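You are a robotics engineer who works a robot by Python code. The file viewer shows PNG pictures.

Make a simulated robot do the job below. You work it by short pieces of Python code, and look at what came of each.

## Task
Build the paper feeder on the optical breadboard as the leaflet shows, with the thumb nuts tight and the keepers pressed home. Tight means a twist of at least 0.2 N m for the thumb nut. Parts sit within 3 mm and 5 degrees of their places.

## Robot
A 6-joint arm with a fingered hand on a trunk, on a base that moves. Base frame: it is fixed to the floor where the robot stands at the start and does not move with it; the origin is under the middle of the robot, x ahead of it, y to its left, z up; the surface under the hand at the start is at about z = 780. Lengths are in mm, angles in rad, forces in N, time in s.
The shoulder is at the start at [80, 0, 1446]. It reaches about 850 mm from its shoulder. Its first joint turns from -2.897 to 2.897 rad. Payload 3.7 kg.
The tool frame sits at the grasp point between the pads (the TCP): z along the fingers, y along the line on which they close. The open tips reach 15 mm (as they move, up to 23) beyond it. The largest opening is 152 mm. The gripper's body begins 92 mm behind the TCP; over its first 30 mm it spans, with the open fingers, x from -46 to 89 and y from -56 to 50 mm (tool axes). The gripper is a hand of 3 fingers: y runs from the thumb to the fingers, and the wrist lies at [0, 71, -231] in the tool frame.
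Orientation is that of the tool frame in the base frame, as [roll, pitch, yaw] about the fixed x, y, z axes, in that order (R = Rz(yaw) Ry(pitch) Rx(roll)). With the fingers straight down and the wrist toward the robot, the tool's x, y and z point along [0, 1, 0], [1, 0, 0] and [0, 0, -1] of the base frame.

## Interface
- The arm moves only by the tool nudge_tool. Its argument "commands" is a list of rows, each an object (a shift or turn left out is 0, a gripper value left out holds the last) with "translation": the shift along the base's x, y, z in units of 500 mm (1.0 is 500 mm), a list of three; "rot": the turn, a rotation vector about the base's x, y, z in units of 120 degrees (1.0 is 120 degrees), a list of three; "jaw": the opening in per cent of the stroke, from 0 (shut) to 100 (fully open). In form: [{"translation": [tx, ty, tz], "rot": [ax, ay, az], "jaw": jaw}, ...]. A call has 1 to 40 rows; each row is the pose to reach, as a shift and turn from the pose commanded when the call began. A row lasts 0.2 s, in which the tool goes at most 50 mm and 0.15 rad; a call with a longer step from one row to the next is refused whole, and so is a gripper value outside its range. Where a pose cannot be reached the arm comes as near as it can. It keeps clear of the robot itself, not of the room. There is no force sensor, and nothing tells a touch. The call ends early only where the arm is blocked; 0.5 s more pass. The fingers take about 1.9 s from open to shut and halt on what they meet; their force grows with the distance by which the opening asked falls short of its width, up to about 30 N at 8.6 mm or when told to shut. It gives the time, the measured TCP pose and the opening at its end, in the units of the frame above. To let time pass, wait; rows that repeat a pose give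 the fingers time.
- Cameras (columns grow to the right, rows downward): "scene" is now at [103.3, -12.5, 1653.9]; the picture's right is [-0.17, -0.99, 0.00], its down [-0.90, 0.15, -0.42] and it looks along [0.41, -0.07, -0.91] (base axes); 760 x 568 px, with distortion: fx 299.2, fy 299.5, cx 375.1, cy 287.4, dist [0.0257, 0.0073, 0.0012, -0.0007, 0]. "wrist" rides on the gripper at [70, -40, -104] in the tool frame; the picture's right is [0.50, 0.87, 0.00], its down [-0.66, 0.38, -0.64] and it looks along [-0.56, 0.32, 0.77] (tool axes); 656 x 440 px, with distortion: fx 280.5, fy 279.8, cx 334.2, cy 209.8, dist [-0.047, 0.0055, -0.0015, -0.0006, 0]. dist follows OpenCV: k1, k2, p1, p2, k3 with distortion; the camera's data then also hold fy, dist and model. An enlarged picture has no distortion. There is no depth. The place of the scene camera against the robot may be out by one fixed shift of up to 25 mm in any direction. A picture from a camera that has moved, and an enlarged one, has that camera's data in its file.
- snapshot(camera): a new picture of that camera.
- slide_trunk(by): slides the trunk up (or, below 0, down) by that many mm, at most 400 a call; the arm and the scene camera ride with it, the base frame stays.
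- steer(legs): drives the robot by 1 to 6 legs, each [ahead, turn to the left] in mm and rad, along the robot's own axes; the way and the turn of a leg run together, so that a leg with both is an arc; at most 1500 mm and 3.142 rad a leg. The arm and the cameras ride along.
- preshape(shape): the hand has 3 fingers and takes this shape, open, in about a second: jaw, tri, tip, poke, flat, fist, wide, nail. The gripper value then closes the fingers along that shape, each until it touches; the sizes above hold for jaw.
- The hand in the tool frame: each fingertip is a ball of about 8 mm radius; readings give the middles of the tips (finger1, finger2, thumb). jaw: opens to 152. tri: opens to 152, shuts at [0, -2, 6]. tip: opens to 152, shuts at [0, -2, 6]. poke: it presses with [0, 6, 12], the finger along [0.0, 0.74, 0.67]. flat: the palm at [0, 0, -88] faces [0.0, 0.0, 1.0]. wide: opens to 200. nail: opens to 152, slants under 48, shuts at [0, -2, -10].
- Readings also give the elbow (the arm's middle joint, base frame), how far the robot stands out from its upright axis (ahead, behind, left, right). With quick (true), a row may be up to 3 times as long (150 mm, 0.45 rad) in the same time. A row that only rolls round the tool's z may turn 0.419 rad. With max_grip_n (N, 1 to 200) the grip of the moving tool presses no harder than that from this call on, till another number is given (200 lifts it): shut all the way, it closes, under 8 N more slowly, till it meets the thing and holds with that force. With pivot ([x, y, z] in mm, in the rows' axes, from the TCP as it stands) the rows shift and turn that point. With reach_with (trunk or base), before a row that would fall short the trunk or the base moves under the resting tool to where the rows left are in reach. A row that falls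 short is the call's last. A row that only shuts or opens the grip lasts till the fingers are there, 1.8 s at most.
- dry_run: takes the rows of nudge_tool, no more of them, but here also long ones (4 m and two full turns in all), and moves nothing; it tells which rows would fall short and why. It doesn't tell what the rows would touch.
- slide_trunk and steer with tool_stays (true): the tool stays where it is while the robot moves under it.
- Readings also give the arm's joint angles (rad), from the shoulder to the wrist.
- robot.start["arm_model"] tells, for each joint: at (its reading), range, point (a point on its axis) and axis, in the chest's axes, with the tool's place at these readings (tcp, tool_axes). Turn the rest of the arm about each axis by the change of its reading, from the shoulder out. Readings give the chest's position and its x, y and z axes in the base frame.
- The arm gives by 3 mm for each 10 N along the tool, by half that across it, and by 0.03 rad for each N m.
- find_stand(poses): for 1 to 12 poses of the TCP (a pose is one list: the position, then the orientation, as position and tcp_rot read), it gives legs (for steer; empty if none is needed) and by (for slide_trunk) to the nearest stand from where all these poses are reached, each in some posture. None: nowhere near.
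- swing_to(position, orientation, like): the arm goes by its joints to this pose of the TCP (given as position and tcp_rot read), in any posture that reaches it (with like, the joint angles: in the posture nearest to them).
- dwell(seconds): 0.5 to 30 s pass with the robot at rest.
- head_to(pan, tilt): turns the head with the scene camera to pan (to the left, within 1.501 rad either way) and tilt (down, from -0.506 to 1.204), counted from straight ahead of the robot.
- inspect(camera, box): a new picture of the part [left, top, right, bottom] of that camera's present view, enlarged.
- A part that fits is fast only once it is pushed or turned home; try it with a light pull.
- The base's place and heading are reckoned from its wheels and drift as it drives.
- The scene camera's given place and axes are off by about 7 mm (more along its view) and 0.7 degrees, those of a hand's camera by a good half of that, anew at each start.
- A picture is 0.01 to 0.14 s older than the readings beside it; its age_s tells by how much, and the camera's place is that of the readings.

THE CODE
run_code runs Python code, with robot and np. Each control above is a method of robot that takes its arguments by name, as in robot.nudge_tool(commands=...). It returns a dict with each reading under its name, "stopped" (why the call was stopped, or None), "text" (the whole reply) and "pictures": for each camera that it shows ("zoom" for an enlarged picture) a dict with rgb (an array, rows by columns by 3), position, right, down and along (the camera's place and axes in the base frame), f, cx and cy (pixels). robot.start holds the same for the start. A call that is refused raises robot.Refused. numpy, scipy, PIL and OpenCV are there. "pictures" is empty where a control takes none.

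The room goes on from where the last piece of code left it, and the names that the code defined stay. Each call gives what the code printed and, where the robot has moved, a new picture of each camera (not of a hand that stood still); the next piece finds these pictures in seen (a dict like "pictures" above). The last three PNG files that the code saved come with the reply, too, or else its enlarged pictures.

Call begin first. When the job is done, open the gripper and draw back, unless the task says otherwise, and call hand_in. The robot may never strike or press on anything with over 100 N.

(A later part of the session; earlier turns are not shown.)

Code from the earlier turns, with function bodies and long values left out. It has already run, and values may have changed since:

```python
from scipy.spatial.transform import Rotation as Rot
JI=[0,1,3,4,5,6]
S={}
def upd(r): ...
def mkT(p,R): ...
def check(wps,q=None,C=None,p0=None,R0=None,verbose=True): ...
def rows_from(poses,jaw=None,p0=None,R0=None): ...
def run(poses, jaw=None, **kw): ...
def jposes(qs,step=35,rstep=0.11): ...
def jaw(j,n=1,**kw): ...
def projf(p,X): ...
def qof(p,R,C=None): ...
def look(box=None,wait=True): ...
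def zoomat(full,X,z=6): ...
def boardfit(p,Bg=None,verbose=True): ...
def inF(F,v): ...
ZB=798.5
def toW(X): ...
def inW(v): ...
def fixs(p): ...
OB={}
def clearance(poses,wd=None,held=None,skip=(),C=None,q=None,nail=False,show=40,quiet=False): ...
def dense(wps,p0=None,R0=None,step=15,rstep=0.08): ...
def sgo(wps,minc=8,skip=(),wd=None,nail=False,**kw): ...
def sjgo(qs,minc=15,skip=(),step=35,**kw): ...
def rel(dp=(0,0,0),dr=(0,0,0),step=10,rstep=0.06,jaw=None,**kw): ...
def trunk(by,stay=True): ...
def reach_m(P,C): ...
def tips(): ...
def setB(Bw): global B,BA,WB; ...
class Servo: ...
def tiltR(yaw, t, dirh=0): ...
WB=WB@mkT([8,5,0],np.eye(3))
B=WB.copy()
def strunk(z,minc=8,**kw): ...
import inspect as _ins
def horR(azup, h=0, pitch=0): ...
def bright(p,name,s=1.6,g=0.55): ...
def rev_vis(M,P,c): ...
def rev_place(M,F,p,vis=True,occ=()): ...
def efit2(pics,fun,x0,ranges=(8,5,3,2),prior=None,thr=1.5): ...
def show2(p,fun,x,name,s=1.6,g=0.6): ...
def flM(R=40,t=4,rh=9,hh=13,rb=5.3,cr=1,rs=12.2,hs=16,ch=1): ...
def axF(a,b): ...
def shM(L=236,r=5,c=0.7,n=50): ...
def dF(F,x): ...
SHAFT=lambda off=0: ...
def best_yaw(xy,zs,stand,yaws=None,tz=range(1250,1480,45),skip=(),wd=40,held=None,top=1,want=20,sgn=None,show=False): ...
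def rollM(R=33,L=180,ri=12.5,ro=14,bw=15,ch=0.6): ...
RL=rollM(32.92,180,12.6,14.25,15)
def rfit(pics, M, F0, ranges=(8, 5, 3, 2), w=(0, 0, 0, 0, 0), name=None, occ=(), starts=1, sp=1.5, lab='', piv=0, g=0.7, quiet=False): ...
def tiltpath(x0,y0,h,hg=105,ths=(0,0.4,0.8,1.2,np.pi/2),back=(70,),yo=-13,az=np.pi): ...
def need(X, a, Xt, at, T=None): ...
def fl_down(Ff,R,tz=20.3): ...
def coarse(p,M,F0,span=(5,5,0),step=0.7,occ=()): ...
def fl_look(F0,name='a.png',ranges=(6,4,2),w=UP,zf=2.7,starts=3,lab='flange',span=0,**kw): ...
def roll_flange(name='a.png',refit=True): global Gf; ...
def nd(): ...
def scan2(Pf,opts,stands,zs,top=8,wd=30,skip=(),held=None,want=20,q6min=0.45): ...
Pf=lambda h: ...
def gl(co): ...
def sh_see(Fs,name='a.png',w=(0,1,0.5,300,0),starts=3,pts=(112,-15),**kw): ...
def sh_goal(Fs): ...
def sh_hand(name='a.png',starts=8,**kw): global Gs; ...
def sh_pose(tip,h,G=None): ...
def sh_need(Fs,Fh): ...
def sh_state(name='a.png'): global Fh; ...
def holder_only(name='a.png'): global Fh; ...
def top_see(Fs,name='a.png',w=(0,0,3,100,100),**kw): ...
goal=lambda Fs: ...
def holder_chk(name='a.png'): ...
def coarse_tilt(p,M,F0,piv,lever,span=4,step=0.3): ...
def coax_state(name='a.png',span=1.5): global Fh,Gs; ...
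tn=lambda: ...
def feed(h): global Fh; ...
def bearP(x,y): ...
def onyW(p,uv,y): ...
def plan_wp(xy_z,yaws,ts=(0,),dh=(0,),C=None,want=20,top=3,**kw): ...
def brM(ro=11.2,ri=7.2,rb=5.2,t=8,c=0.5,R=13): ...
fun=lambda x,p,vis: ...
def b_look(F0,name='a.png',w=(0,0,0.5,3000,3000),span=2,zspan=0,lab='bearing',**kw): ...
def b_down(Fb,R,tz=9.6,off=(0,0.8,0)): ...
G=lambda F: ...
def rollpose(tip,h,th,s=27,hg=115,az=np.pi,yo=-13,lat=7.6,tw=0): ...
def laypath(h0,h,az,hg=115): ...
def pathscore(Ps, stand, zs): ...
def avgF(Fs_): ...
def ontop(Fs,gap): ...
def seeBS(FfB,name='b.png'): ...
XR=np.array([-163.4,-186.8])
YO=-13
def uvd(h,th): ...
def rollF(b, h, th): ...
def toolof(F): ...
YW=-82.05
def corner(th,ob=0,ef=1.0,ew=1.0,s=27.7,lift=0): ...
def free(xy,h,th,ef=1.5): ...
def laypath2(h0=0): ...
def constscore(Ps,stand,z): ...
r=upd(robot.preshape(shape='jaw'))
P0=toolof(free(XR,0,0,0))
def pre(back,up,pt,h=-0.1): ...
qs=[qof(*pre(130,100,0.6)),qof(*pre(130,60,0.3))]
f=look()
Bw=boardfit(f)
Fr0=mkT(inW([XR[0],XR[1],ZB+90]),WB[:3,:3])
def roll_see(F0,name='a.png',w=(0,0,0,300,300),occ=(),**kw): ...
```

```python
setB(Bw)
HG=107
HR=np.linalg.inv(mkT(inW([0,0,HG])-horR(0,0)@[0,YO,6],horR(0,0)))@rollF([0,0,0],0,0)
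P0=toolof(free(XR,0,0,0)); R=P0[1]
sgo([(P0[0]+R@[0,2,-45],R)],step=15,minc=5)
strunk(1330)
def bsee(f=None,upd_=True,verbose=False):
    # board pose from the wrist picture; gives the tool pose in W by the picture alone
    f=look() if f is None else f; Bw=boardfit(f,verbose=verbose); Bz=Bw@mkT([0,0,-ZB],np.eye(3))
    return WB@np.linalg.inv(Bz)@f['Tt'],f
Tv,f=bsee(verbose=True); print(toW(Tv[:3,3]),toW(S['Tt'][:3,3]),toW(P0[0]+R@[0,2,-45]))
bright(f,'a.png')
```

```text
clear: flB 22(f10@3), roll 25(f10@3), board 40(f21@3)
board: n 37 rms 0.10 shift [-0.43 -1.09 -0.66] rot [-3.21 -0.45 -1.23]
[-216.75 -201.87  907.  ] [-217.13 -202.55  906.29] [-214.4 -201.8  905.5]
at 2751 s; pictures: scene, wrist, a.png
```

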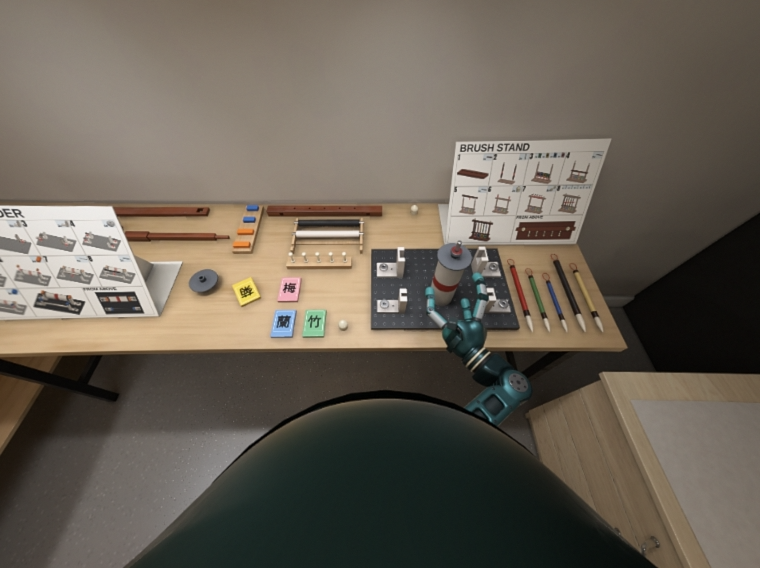

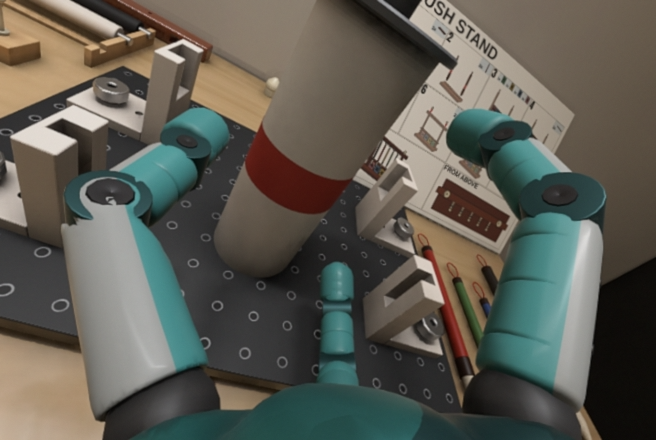

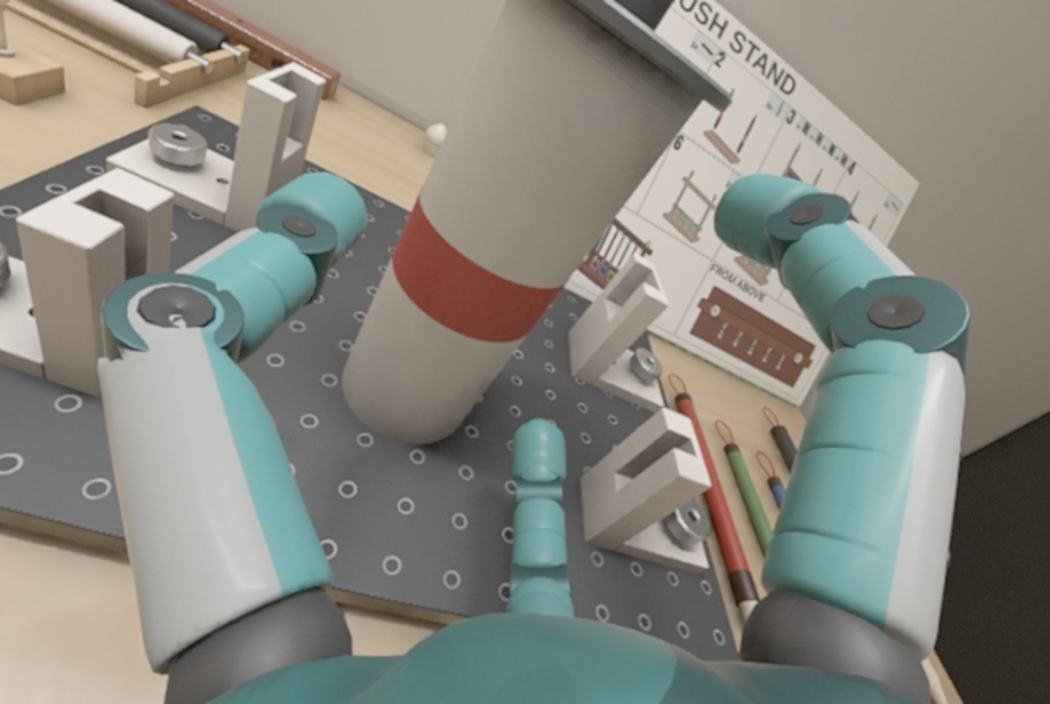

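```python
def verr(P,Tv): return P[0]-Tv[:3,3],Rot.from_matrix(P[1]@Tv[:3,:3].T).as_rotvec()
strunk(1290)
Tv,f=bsee(); sv=Servo(); sv.see(*verr(P0,Tv)); sv.move(R@[0,1.5,-12],step=8)
Tv,f=bsee(); sv.see(*verr(P0,Tv)); print(R.T@verr(P0,Tv)[0]); sv.move(R@[0,0,0.5],step=4,last=1)
Tv,f=bsee(); e=verr(P0,Tv); print(R.T@e[0],e[1]*1000); bright(f,'a.png'); print(S['q'][JI],S['C'][2,3]); tips()
```

```text
[ 0.43 -0.39 12.19]
[ 0.75 -0.75 -1.21] [-5.92 -2.43  5.96]
[ 0.83  0.19  1.3   1.58 -1.53 -0.07] 1288.3
112.3 [[54.5, 31.5, 6.9], [-55.8, 32.5, 6.0], [0.5, -64.1, 6.8]]
at 2757 s; pictures: scene, wrist, a.png
```

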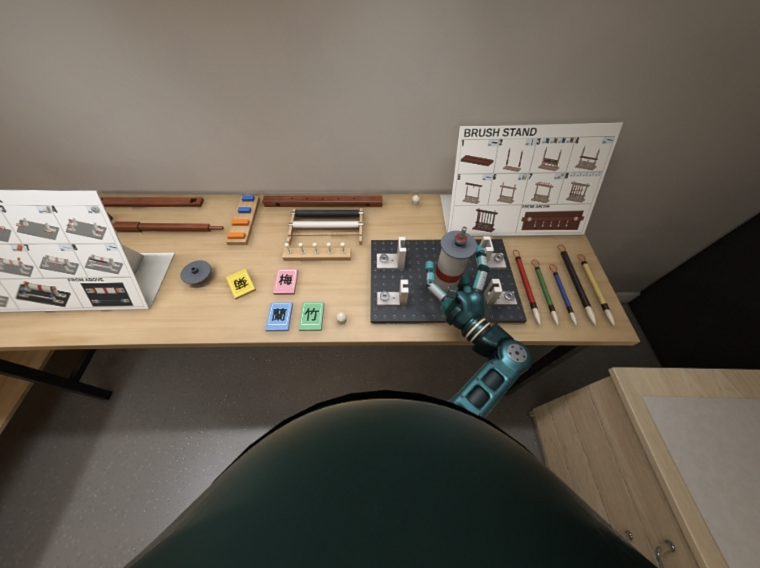

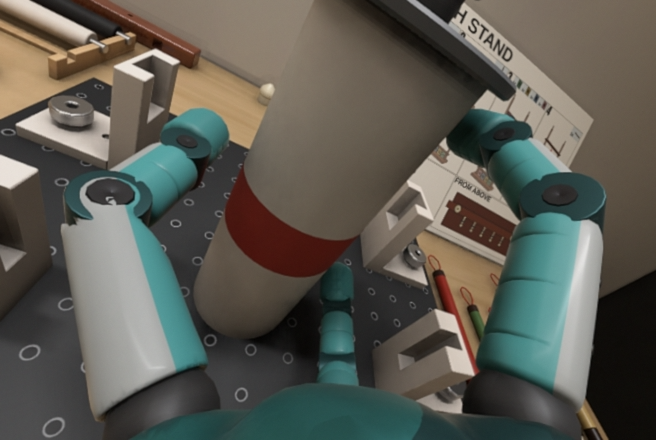

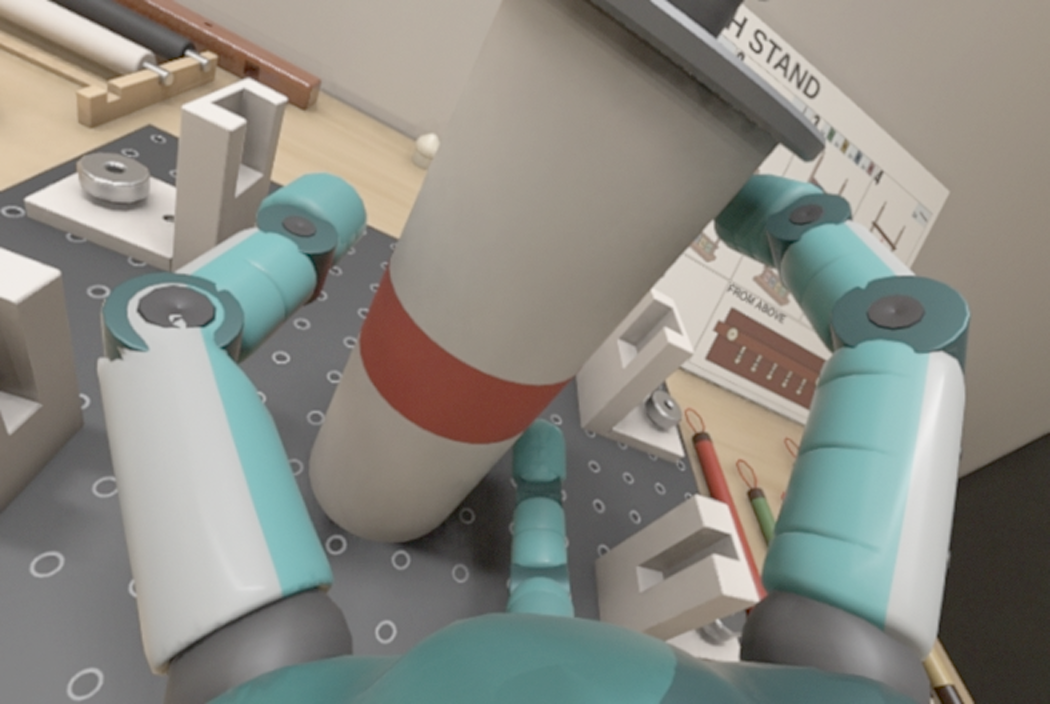

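```python
def ovl(f,M,F,name,g=0.7):
    show2(f,lambda x,p,vis: rev_place(M,F,p,vis,()),np.zeros(5),name,g=g)
Tv0,f0=bsee()
jaw(0,max_grip_n=6); tips(); jaw(0,n=3,max_grip_n=20); tips()
Tv,f=bsee(verbose=True); print(toW(Tv[:3,3]),toW(S['Tt'][:3,3]))
Frr=S['Tt']@np.linalg.inv(Tv)@mkT(inW([XR[0],XR[1],ZB+90]),WB[:3,:3])
ovl(f,RL,Frr,'a.png')
Frr0=f0['Tt']@np.linalg.inv(Tv0)@mkT(inW([XR[0],XR[1],ZB+90]),WB[:3,:3]); ovl(f0,RL,Frr0,'b.png')
```

```text
88.3 [[45.2, 26.2, 6.4], [-39.8, 23.2, 6.9], [0.3, -56.7, 5.5]]
85.9 [[45.2, 26.2, 6.4], [-33.2, 20.2, 7.3], [-0.3, -58.9, 6.4]]
board: n 16 rms 0.12 shift [ 0.57 -0.94 -0.61] rot [-1.51 -1.36 -1.02]
[-168.26 -200.81  904.4 ] [-167.74 -201.47  903.74]
at 2762 s; pictures: scene, wrist, a.png, b.png
```

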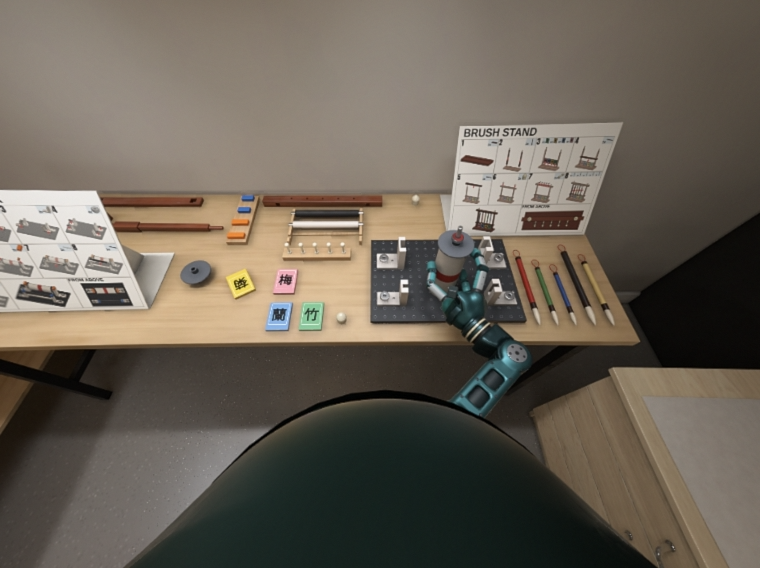

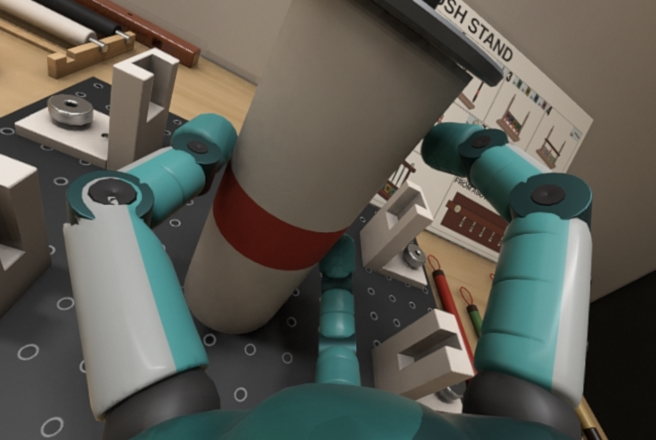

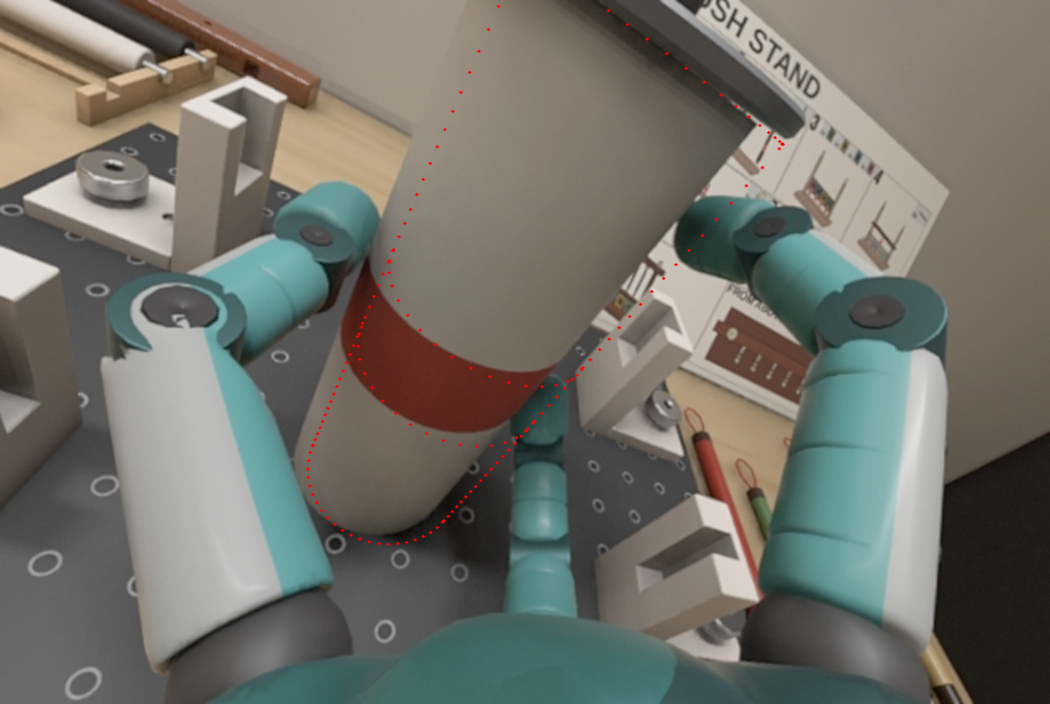

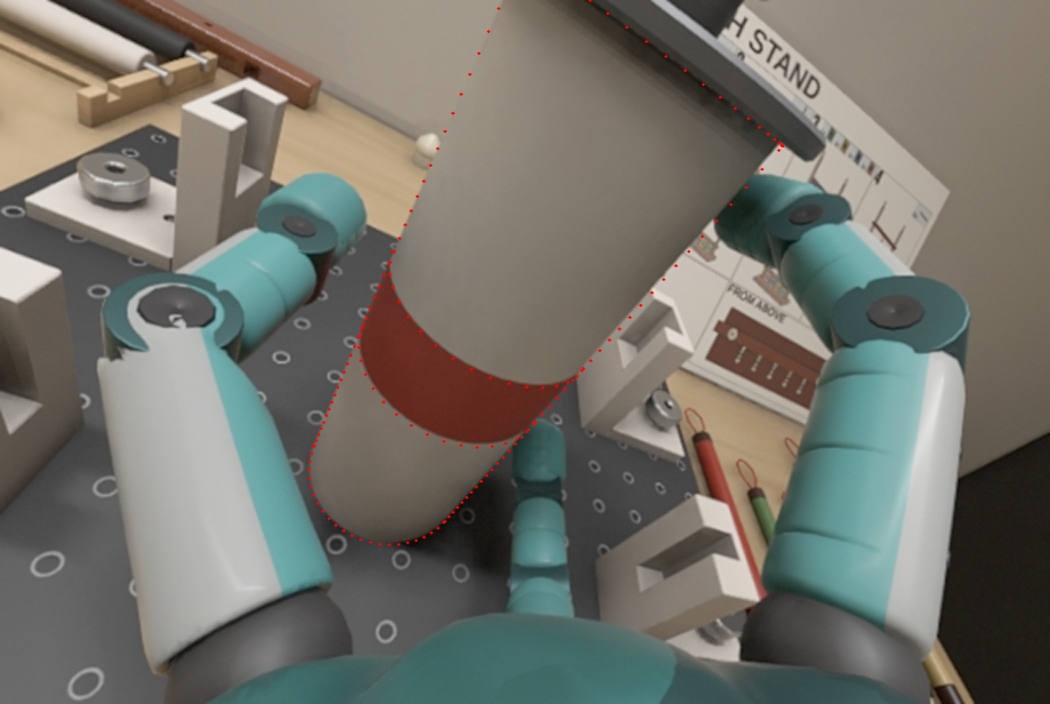

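```python
print(RL)
Fr=rfit([f0],RL,Frr0,ranges=(5,3,2),w=(0,0,0,0,0),name='b.png',lab='roll before',starts=3,sp=0.5); print((np.linalg.inv(Frr0)@Fr)[:3,2:].T.round(3))
F1=Frr@mkT([0,6,0],np.eye(3))
Fr=rfit([f],RL,F1,ranges=(10,6,3,2),w=(0,0,0,0,0),name='a.png',lab='roll',starts=5,sp=1.5); print((np.linalg.inv(Frr)@Fr)[:3,2:].T.round(3))
```

```text
{'cir': [(32.92, 90.0, 56), (12.6, 89.4, 28), (14.25, 90.0, 28), (33.02, 15, 40), (32.92, -90.0, 56), (12.6, -89.4, 28), (14.25, -90.0, 28), (33.02, -15, 40)], 'sil': [(32.92, -90.0, 90.0, 40)], 'sol': [(12.6, 32.92, -89.4, 89.4), (13.2, 32.92, -90.0, 90.0)]}
roll before W [-161.83 -187.34  888.17] axis [-0.002, 0.001, 1.0] fit 129/166
[[ 0.   -0.    1.  ]
 [ 1.1   0.16  0.18]]
roll W [-158.47 -181.84  885.26] axis [0.011, -0.007, 1.0] fit 137/224
[[ 0.01 -0.01  1.  ]
 [ 4.36  5.66 -2.57]]
at 2762 s; pictures: b.png, a.png
```

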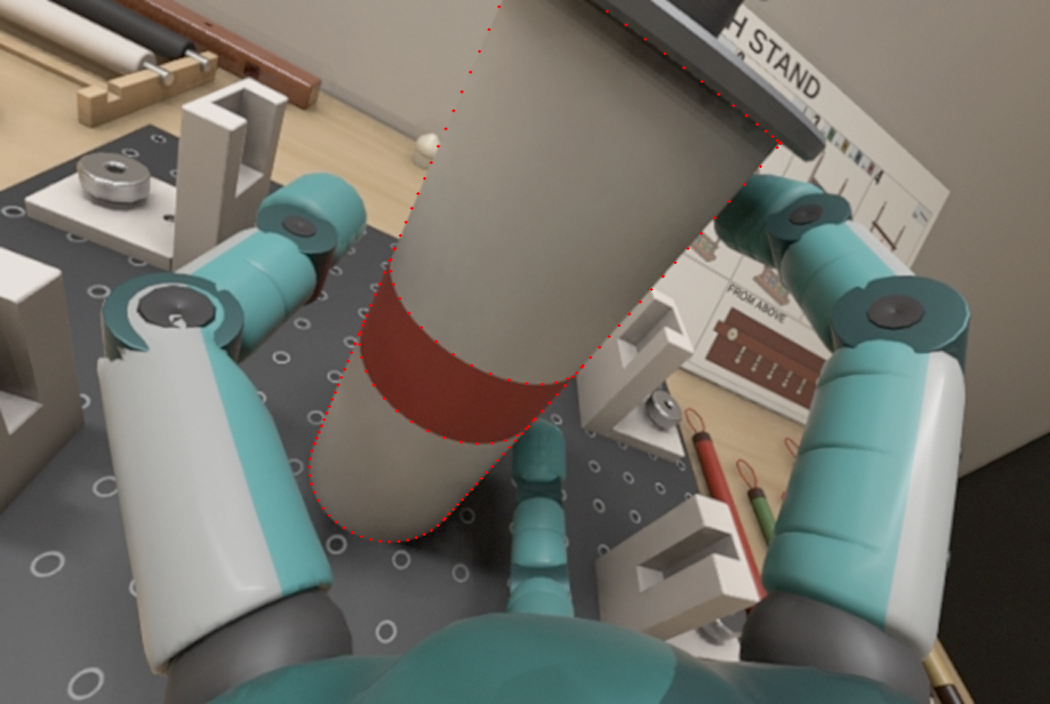

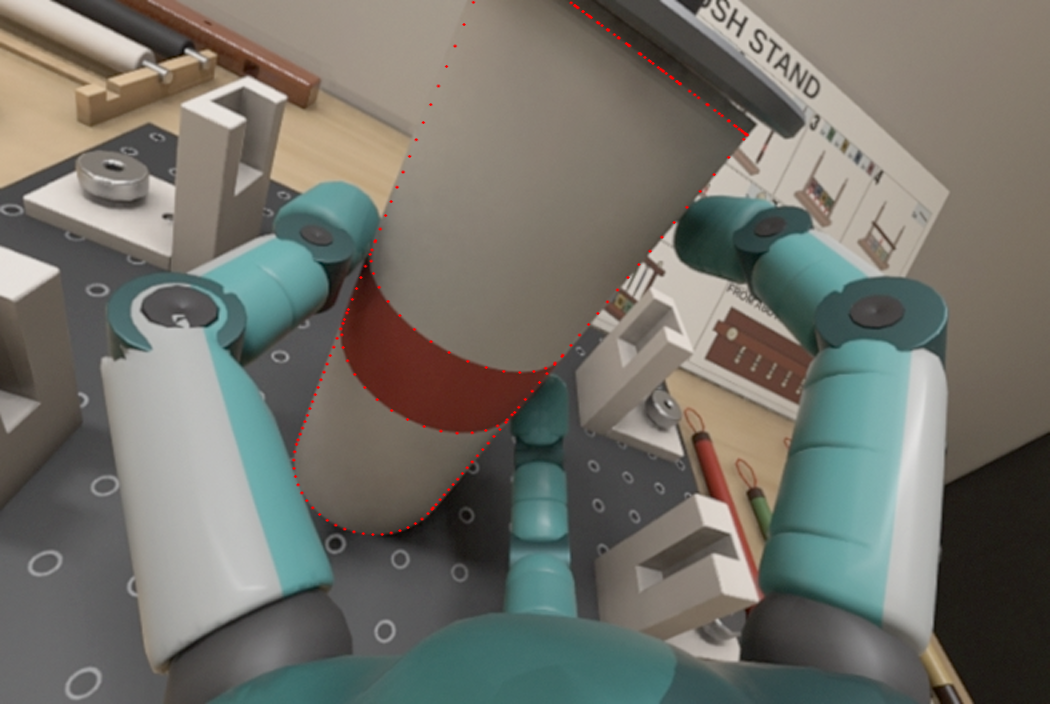

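```python
RL2=dict(RL); RL2['cir']=[c for c in RL['cir'] if c[1]<80]
Fa=rfit([f0],RL2,Frr0,ranges=(5,3,2),w=(0,0,0,0,0),lab='roll before',starts=3,sp=0.5); print((np.linalg.inv(Frr0)@Fa)[:3,2:].T.round(3))
zs=[zoomat(f,inF(Fr,[-15,0,-60]),2.2),zoomat(f,inF(Fr,[-15,0,20]),1.6)]
for w in [(0,0,0,0,0),(0,0,3,0,0)]:
    F1=Frr@mkT([2,5.5,0],np.eye(3))
    Fr=rfit([f]+zs[::-1],RL2,F1,ranges=(6,3,2),w=w,name='a.png',lab='roll',starts=5,sp=1); print((np.linalg.inv(Frr)@Fr)[:3,2:].T.round(3), (np.linalg.inv(f['Tt'])@Fr)[:3,2:].T.round(3))
```

```text
roll before W [-161.68 -187.37  887.91] axis [-0.002, 0.001, 1.0] fit 117/140
[[ 0.   -0.    1.  ]
 [ 1.25  0.12 -0.08]]
roll W [-160.46 -181.4   887.87] axis [-0.001, 0.002, 1.0] fit 281/420
[[0.   0.   1.  ]
 [2.37 6.09 0.04]] [[  1.    -0.    -0.  ]
 [-15.91 -20.09   7.16]]
roll W [-160.46 -181.4   887.86] axis [-0.001, 0.002, 1.0] fit 281/420
[[0.   0.   1.  ]
 [2.37 6.09 0.03]] [[  1.    -0.    -0.  ]
 [-15.92 -20.09   7.16]]
at 2762 s; pictures: a.png
```

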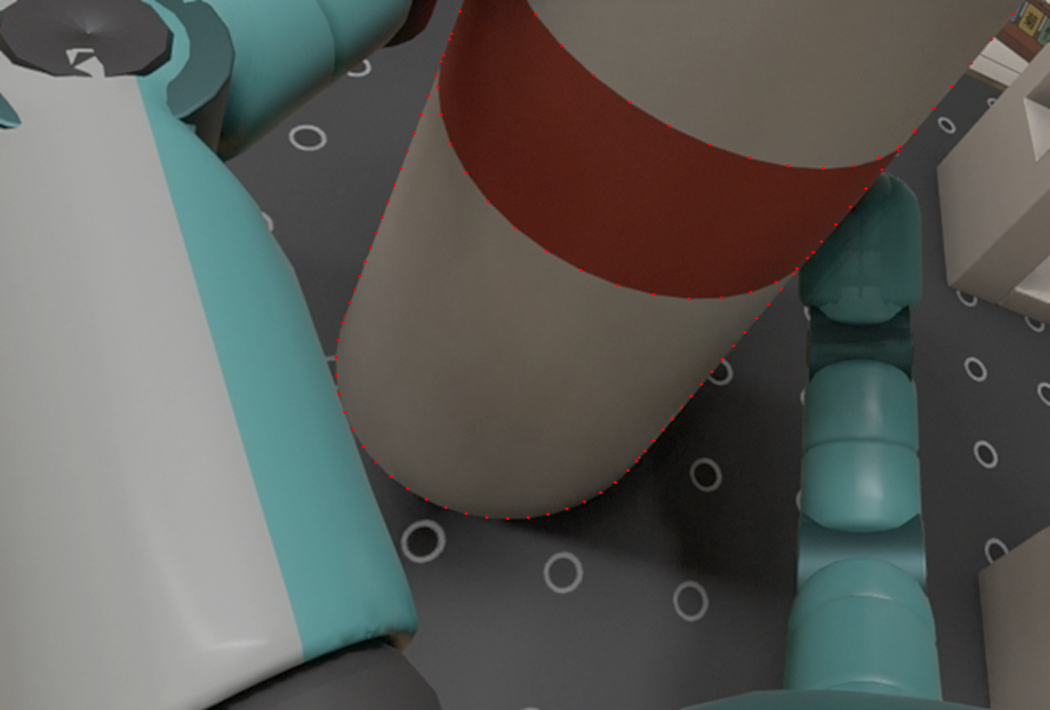

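```python
tips(); f=look(); T=S['Tt']
bright(zoomat(f,inF(T,[45,20,6]),4),'a.png'); bright(zoomat(f,inF(T,[70,10,6]),3),'b.png')
sc=fixs(robot.snapshot(camera='scene')['pictures']['scene'])
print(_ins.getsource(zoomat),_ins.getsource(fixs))
```

```text
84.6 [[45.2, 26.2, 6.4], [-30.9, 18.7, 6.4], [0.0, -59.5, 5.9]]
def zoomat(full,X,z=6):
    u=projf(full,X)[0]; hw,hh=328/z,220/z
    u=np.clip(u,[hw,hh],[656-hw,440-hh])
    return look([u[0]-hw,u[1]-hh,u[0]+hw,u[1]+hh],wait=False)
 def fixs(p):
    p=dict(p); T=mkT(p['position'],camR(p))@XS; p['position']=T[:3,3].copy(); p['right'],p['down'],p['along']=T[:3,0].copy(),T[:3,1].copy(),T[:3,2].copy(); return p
at 2763 s; pictures: scene, wrist, a.png, b.png
```

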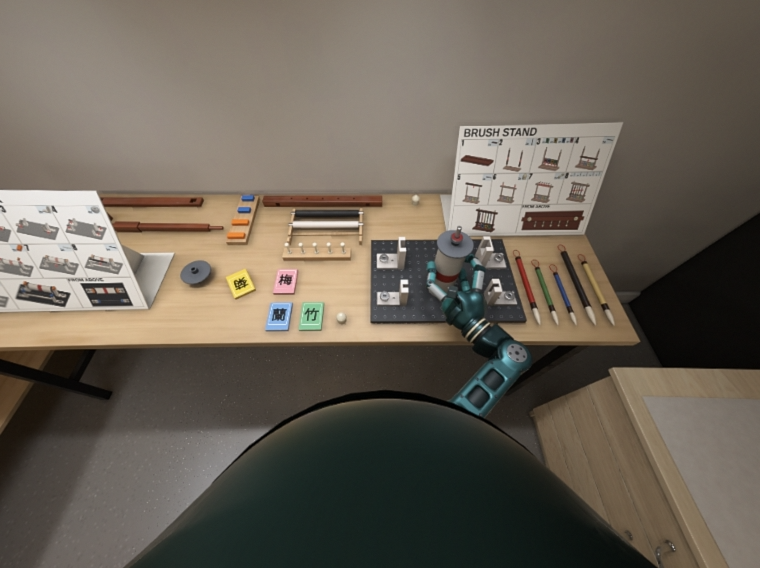

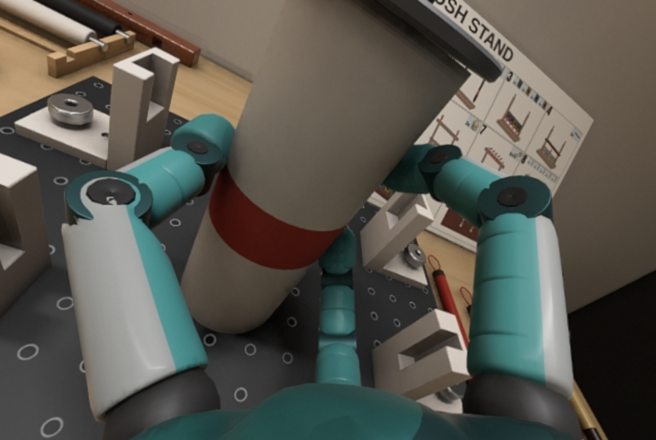

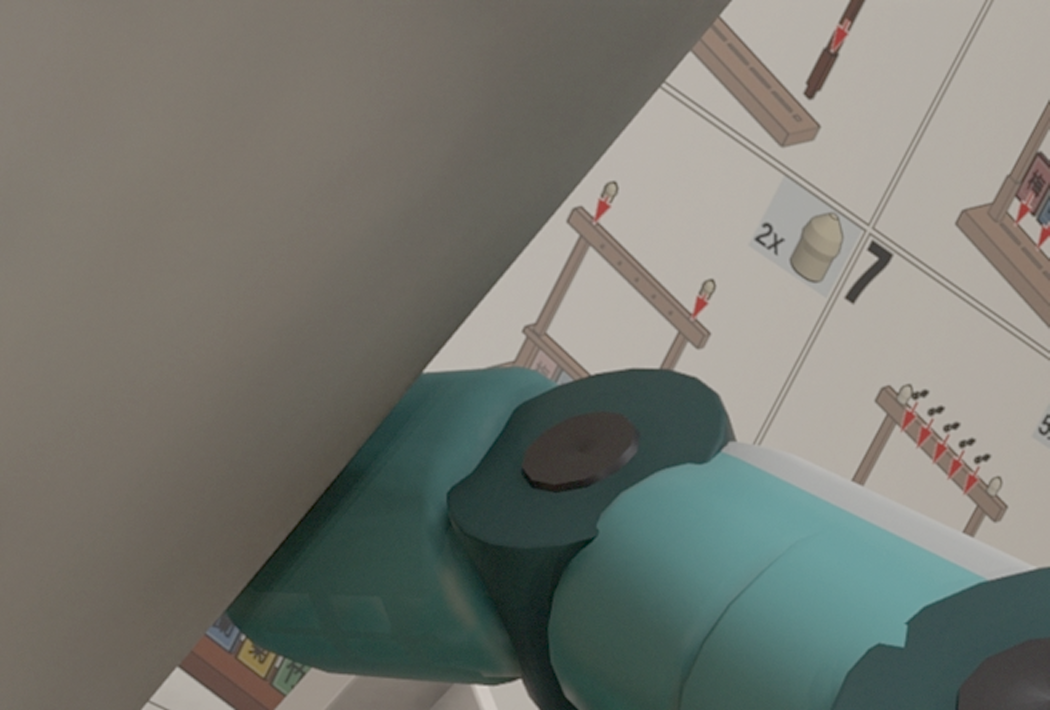

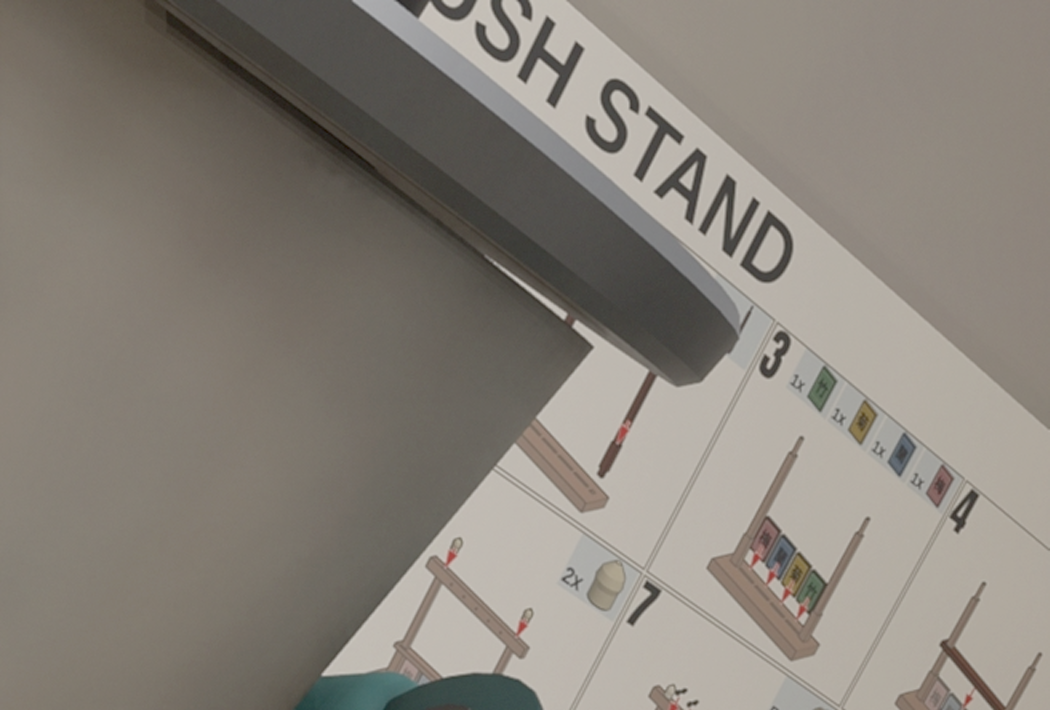

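```python
for i in range(3): tips()
def inhand(F0,name='a.png',w=(0,0,0,0,0),f=None):
    f=look() if f is None else f; F0=f['Tt']@F0
    zs=[zoomat(f,inF(F0,[0,0,-60]),2.0),zoomat(f,inF(F0,[0,0,20]),1.5)]
    F=rfit([zs[1],zs[0],f],RL2,F0,ranges=(6,3,2),w=w,name=name,lab='roll',starts=4,sp=1); H=np.linalg.inv(f['Tt'])@F
    print('in hand',H[:3,3].round(2).tolist(),(H[:3,2]*1000).round().tolist()); return H
HC=inhand(np.linalg.inv(f['Tt'])@Fr)
```

```text
75.7 [[27.1, 14.6, 2.9], [-25.7, 15.0, 4.5], [0.0, -59.5, 5.9]]
75.7 [[27.1, 14.6, 2.9], [-25.7, 15.0, 4.5], [0.0, -59.5, 5.9]]
75.7 [[27.1, 14.6, 2.9], [-25.7, 15.0, 4.5], [0.0, -59.5, 5.9]]
roll W [-161.02 -179.59  887.52] axis [0.001, 0.002, 1.0] fit 264/414
in hand [-15.52, -22.23, 6.66] [1000.0, -2.0, -3.0]
at 2765 s; pictures: scene, wrist, a.png
```

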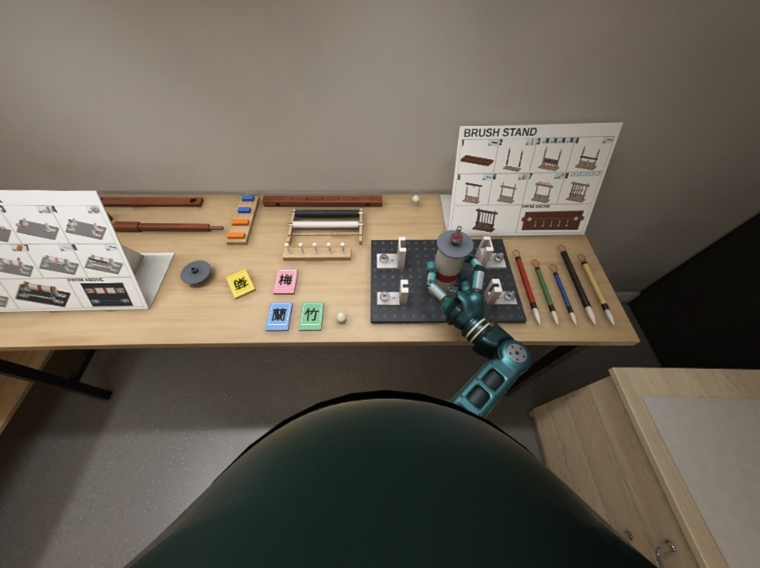

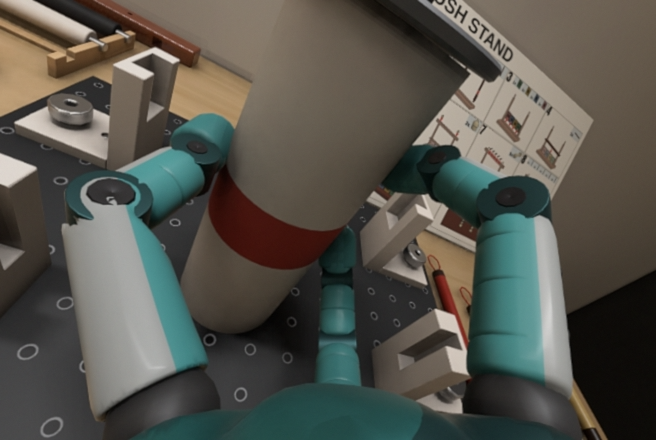

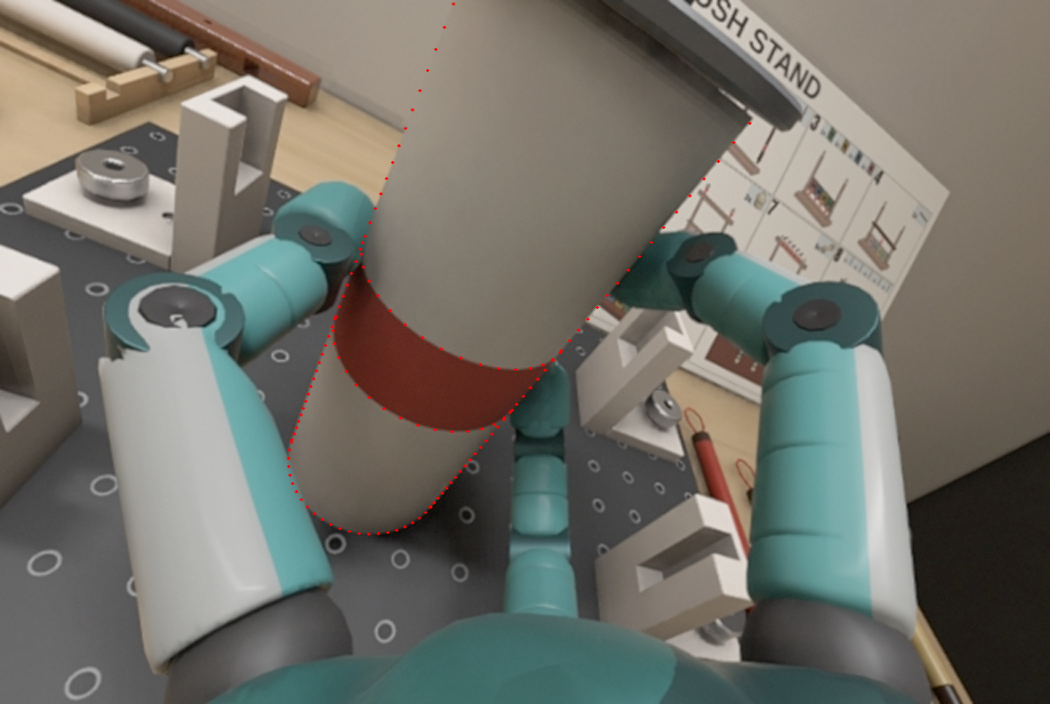

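```python
def setHR(HC):
    global HR
    a=HC[:3,2]; x=np.array([0,0,1.])-a*a[2]; x/=np.linalg.norm(x); HR=mkT(HC[:3,3]-90*a,np.array([x,np.cross(a,x),a]).T)
setHR(HC)
def held_spindle(A=False):
    pts=[[0,0,z,33] for z in range(33,160,20)]
    for z,rr,r in [(3,30,3),(182.5,37,3)]+([(-2.5,37,3)] if A else []):
        pts+=[[rr*np.cos(a),rr*np.sin(a),z,r] for a in np.arange(0,6.28,0.26)]
    pts+=[[9*np.cos(a),9*np.sin(a),202,4] for a in np.arange(0,6.28,0.5)]
    pts=np.array(pts,float); pts[:,:3]=pts[:,:3]@HR[:3,:3].T+HR[:3,3]; return pts
for n in ('roll','flB','shaft','brB'): OB.pop(n,None)
S['held']=held_spindle()
Tv,f=bsee(); Fnow=Tv@HR; XN=toW(Fnow[:3,3])[:2]; print('roll end',toW(Fnow[:3,3]))
rel([0,0,2.5],step=1.5)
def dpath(fn,n): return [toolof(fn(t)) for t in np.linspace(0,1,n+1)[1:]]
lerp=lambda a,b,t: np.array(a,float)+(np.array(b,float)-np.array(a,float))*t
Ps=dpath(lambda t: free(XN+np.array([10*t,0]),-0.2*t,0.3*t,2.5),10)
print(check(Ps,verbose=False)[:2]); clearance(Ps,held=S['held'])
run(Ps); Tv,f=bsee(verbose=True); HC2=inhand(HC,f=f); tips()
def low(Tv):
    F=np.linalg.inv(WB)@Tv@HR; u=F[:3,2]; b=F[:3,3]; th=np.arccos(u[2]); sn=np.sqrt(1-u[1]**2)
    print('theta %.1f head %.1f  floor gap %.1f  wall gap %.1f  b'%(np.degrees(th),np.degrees(np.arctan2(u[1],u[0])),b[2]-ZB-32.9*np.sin(th),YW-b[1]-32.9*sn),b.round(1))
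low(Tv)
```

```text
roll end [-161.48 -178.48  798.58]
(np.float64(0.5040294664376797), np.float64(0.05980277306592813))
clear: board 3(held@0), table 19(held@0)
board: n 22 rms 0.10 shift [ 0.86 -0.49 -0.51] rot [-0.68 -0.24  0.04]
roll W [-122.98 -182.84  898.12] axis [0.285, -0.067, 0.956] fit 269/420
in hand [-15.62, -22.52, 6.66] [1000.0, 1.0, 4.0]
75.4 [[26.4, 15.4, 2.4], [-24.7, 14.7, 4.9], [0.0, -59.5, 5.9]]
theta 16.6 head -12.7  floor gap 4.6  wall gap 62.3  b [-149.1 -177.2  812.5]
at 2771 s; pictures: scene, wrist, a.png
```

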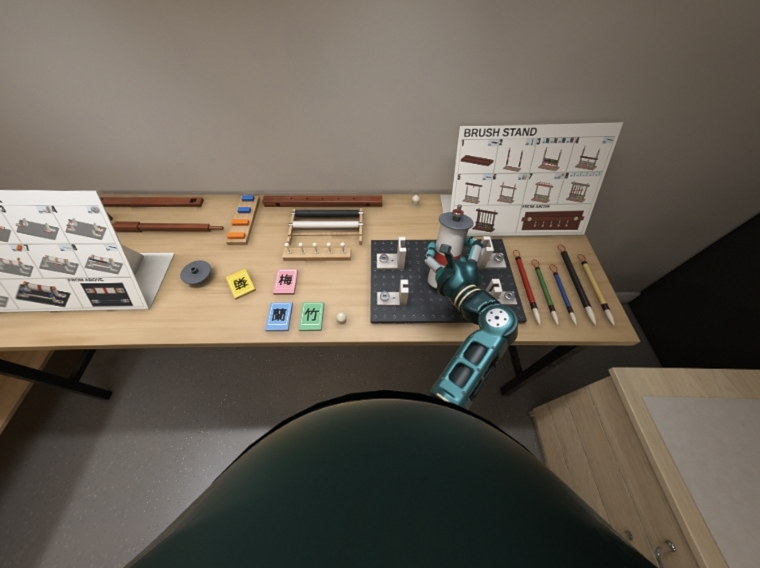

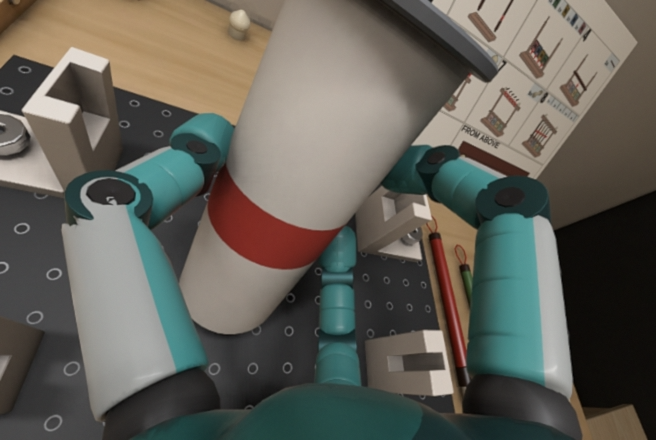

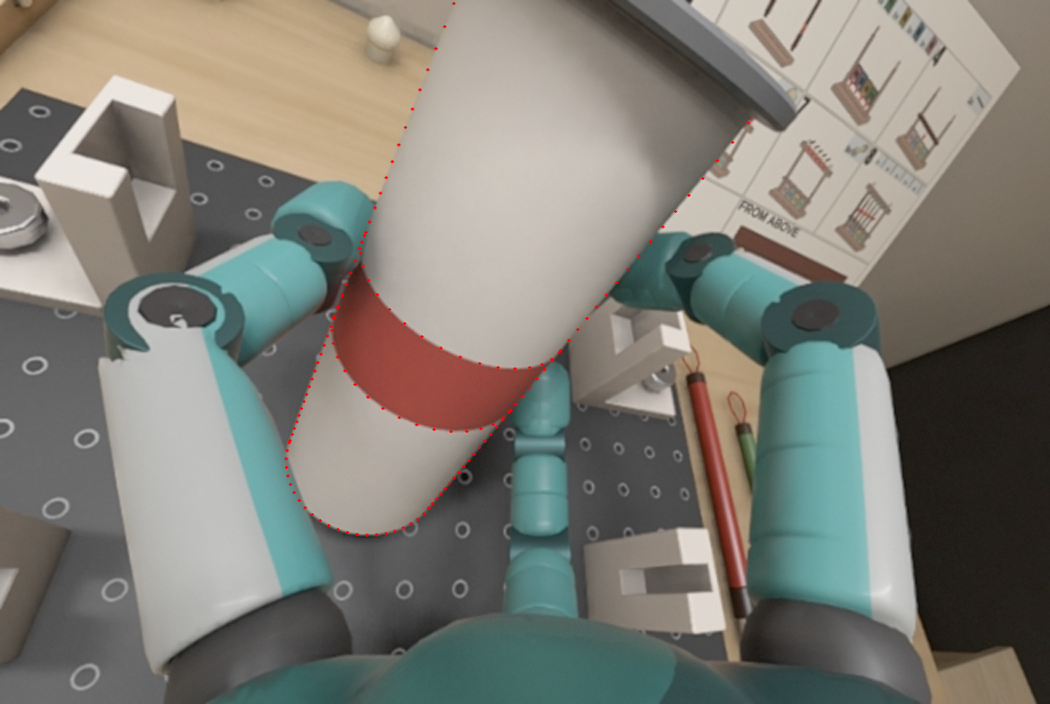

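```python
def vrun(Ps,Tv,**kw):
    r=upd(robot.nudge_tool(commands=rows_from(Ps,None,Tv[:3,3],Tv[:3,:3]),**kw))
    if r['stopped']: print('STOPPED',r['stopped'])
def szoom(X,z=6,name=None,g=0.8):
    sc=fixs(robot.snapshot(camera='scene')['pictures']['scene']); u=projf(sc,X)[0]; hw,hh=380/z,284/z
    u=np.clip(u,[hw,hh],[760-hw,568-hh]); p=fixs(robot.inspect(camera='scene',box=[int(round(b)) for b in (u[0]-hw,u[1]-hh,u[0]+hw,u[1]+hh)])['pictures']['zoom'])
    if name: bright(p,name,g=g)
    return p
X1=XN+[10,0]
Ps=dpath(lambda t: free(lerp(X1,[-172,-165],t),lerp(-0.22,-0.85,t),lerp(0.29,0.48,t),lerp(4.6,2,min(1,3*t))),16)
print(check(Ps,verbose=False)[:2]); clearance(Ps,held=S['held'])
vrun(Ps,Tv); Tv,f=bsee(verbose=True); low(Tv); HC2=inhand(HC,f=f); print(S['q'][JI],S['C'][2,3])
szoom(inF(Tv@HR,[0,0,190]),6,'b.png');
```

```text
(np.float64(0.6353881292655617), np.float64(0.08550450753500627))
clear: board 3(held@5), table 19(held@5)
board: n 35 rms 0.11 shift [ 0.97  0.74 -0.64] rot [-0.15  2.46  0.69]
theta 27.4 head -48.2  floor gap 1.8  wall gap 53.0  b [-172.9 -165.9  815.5]
roll W [-143.89 -195.59  894.76] axis [0.311, -0.35, 0.884] fit 270/414
in hand [-15.56, -22.67, 6.67] [1000.0, 1.0, 5.0]
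[ 0.33  0.05  1.92  0.33 -0.8   1.57] 1289.0
at 2775 s; pictures: scene, wrist, a.png, b.png
```

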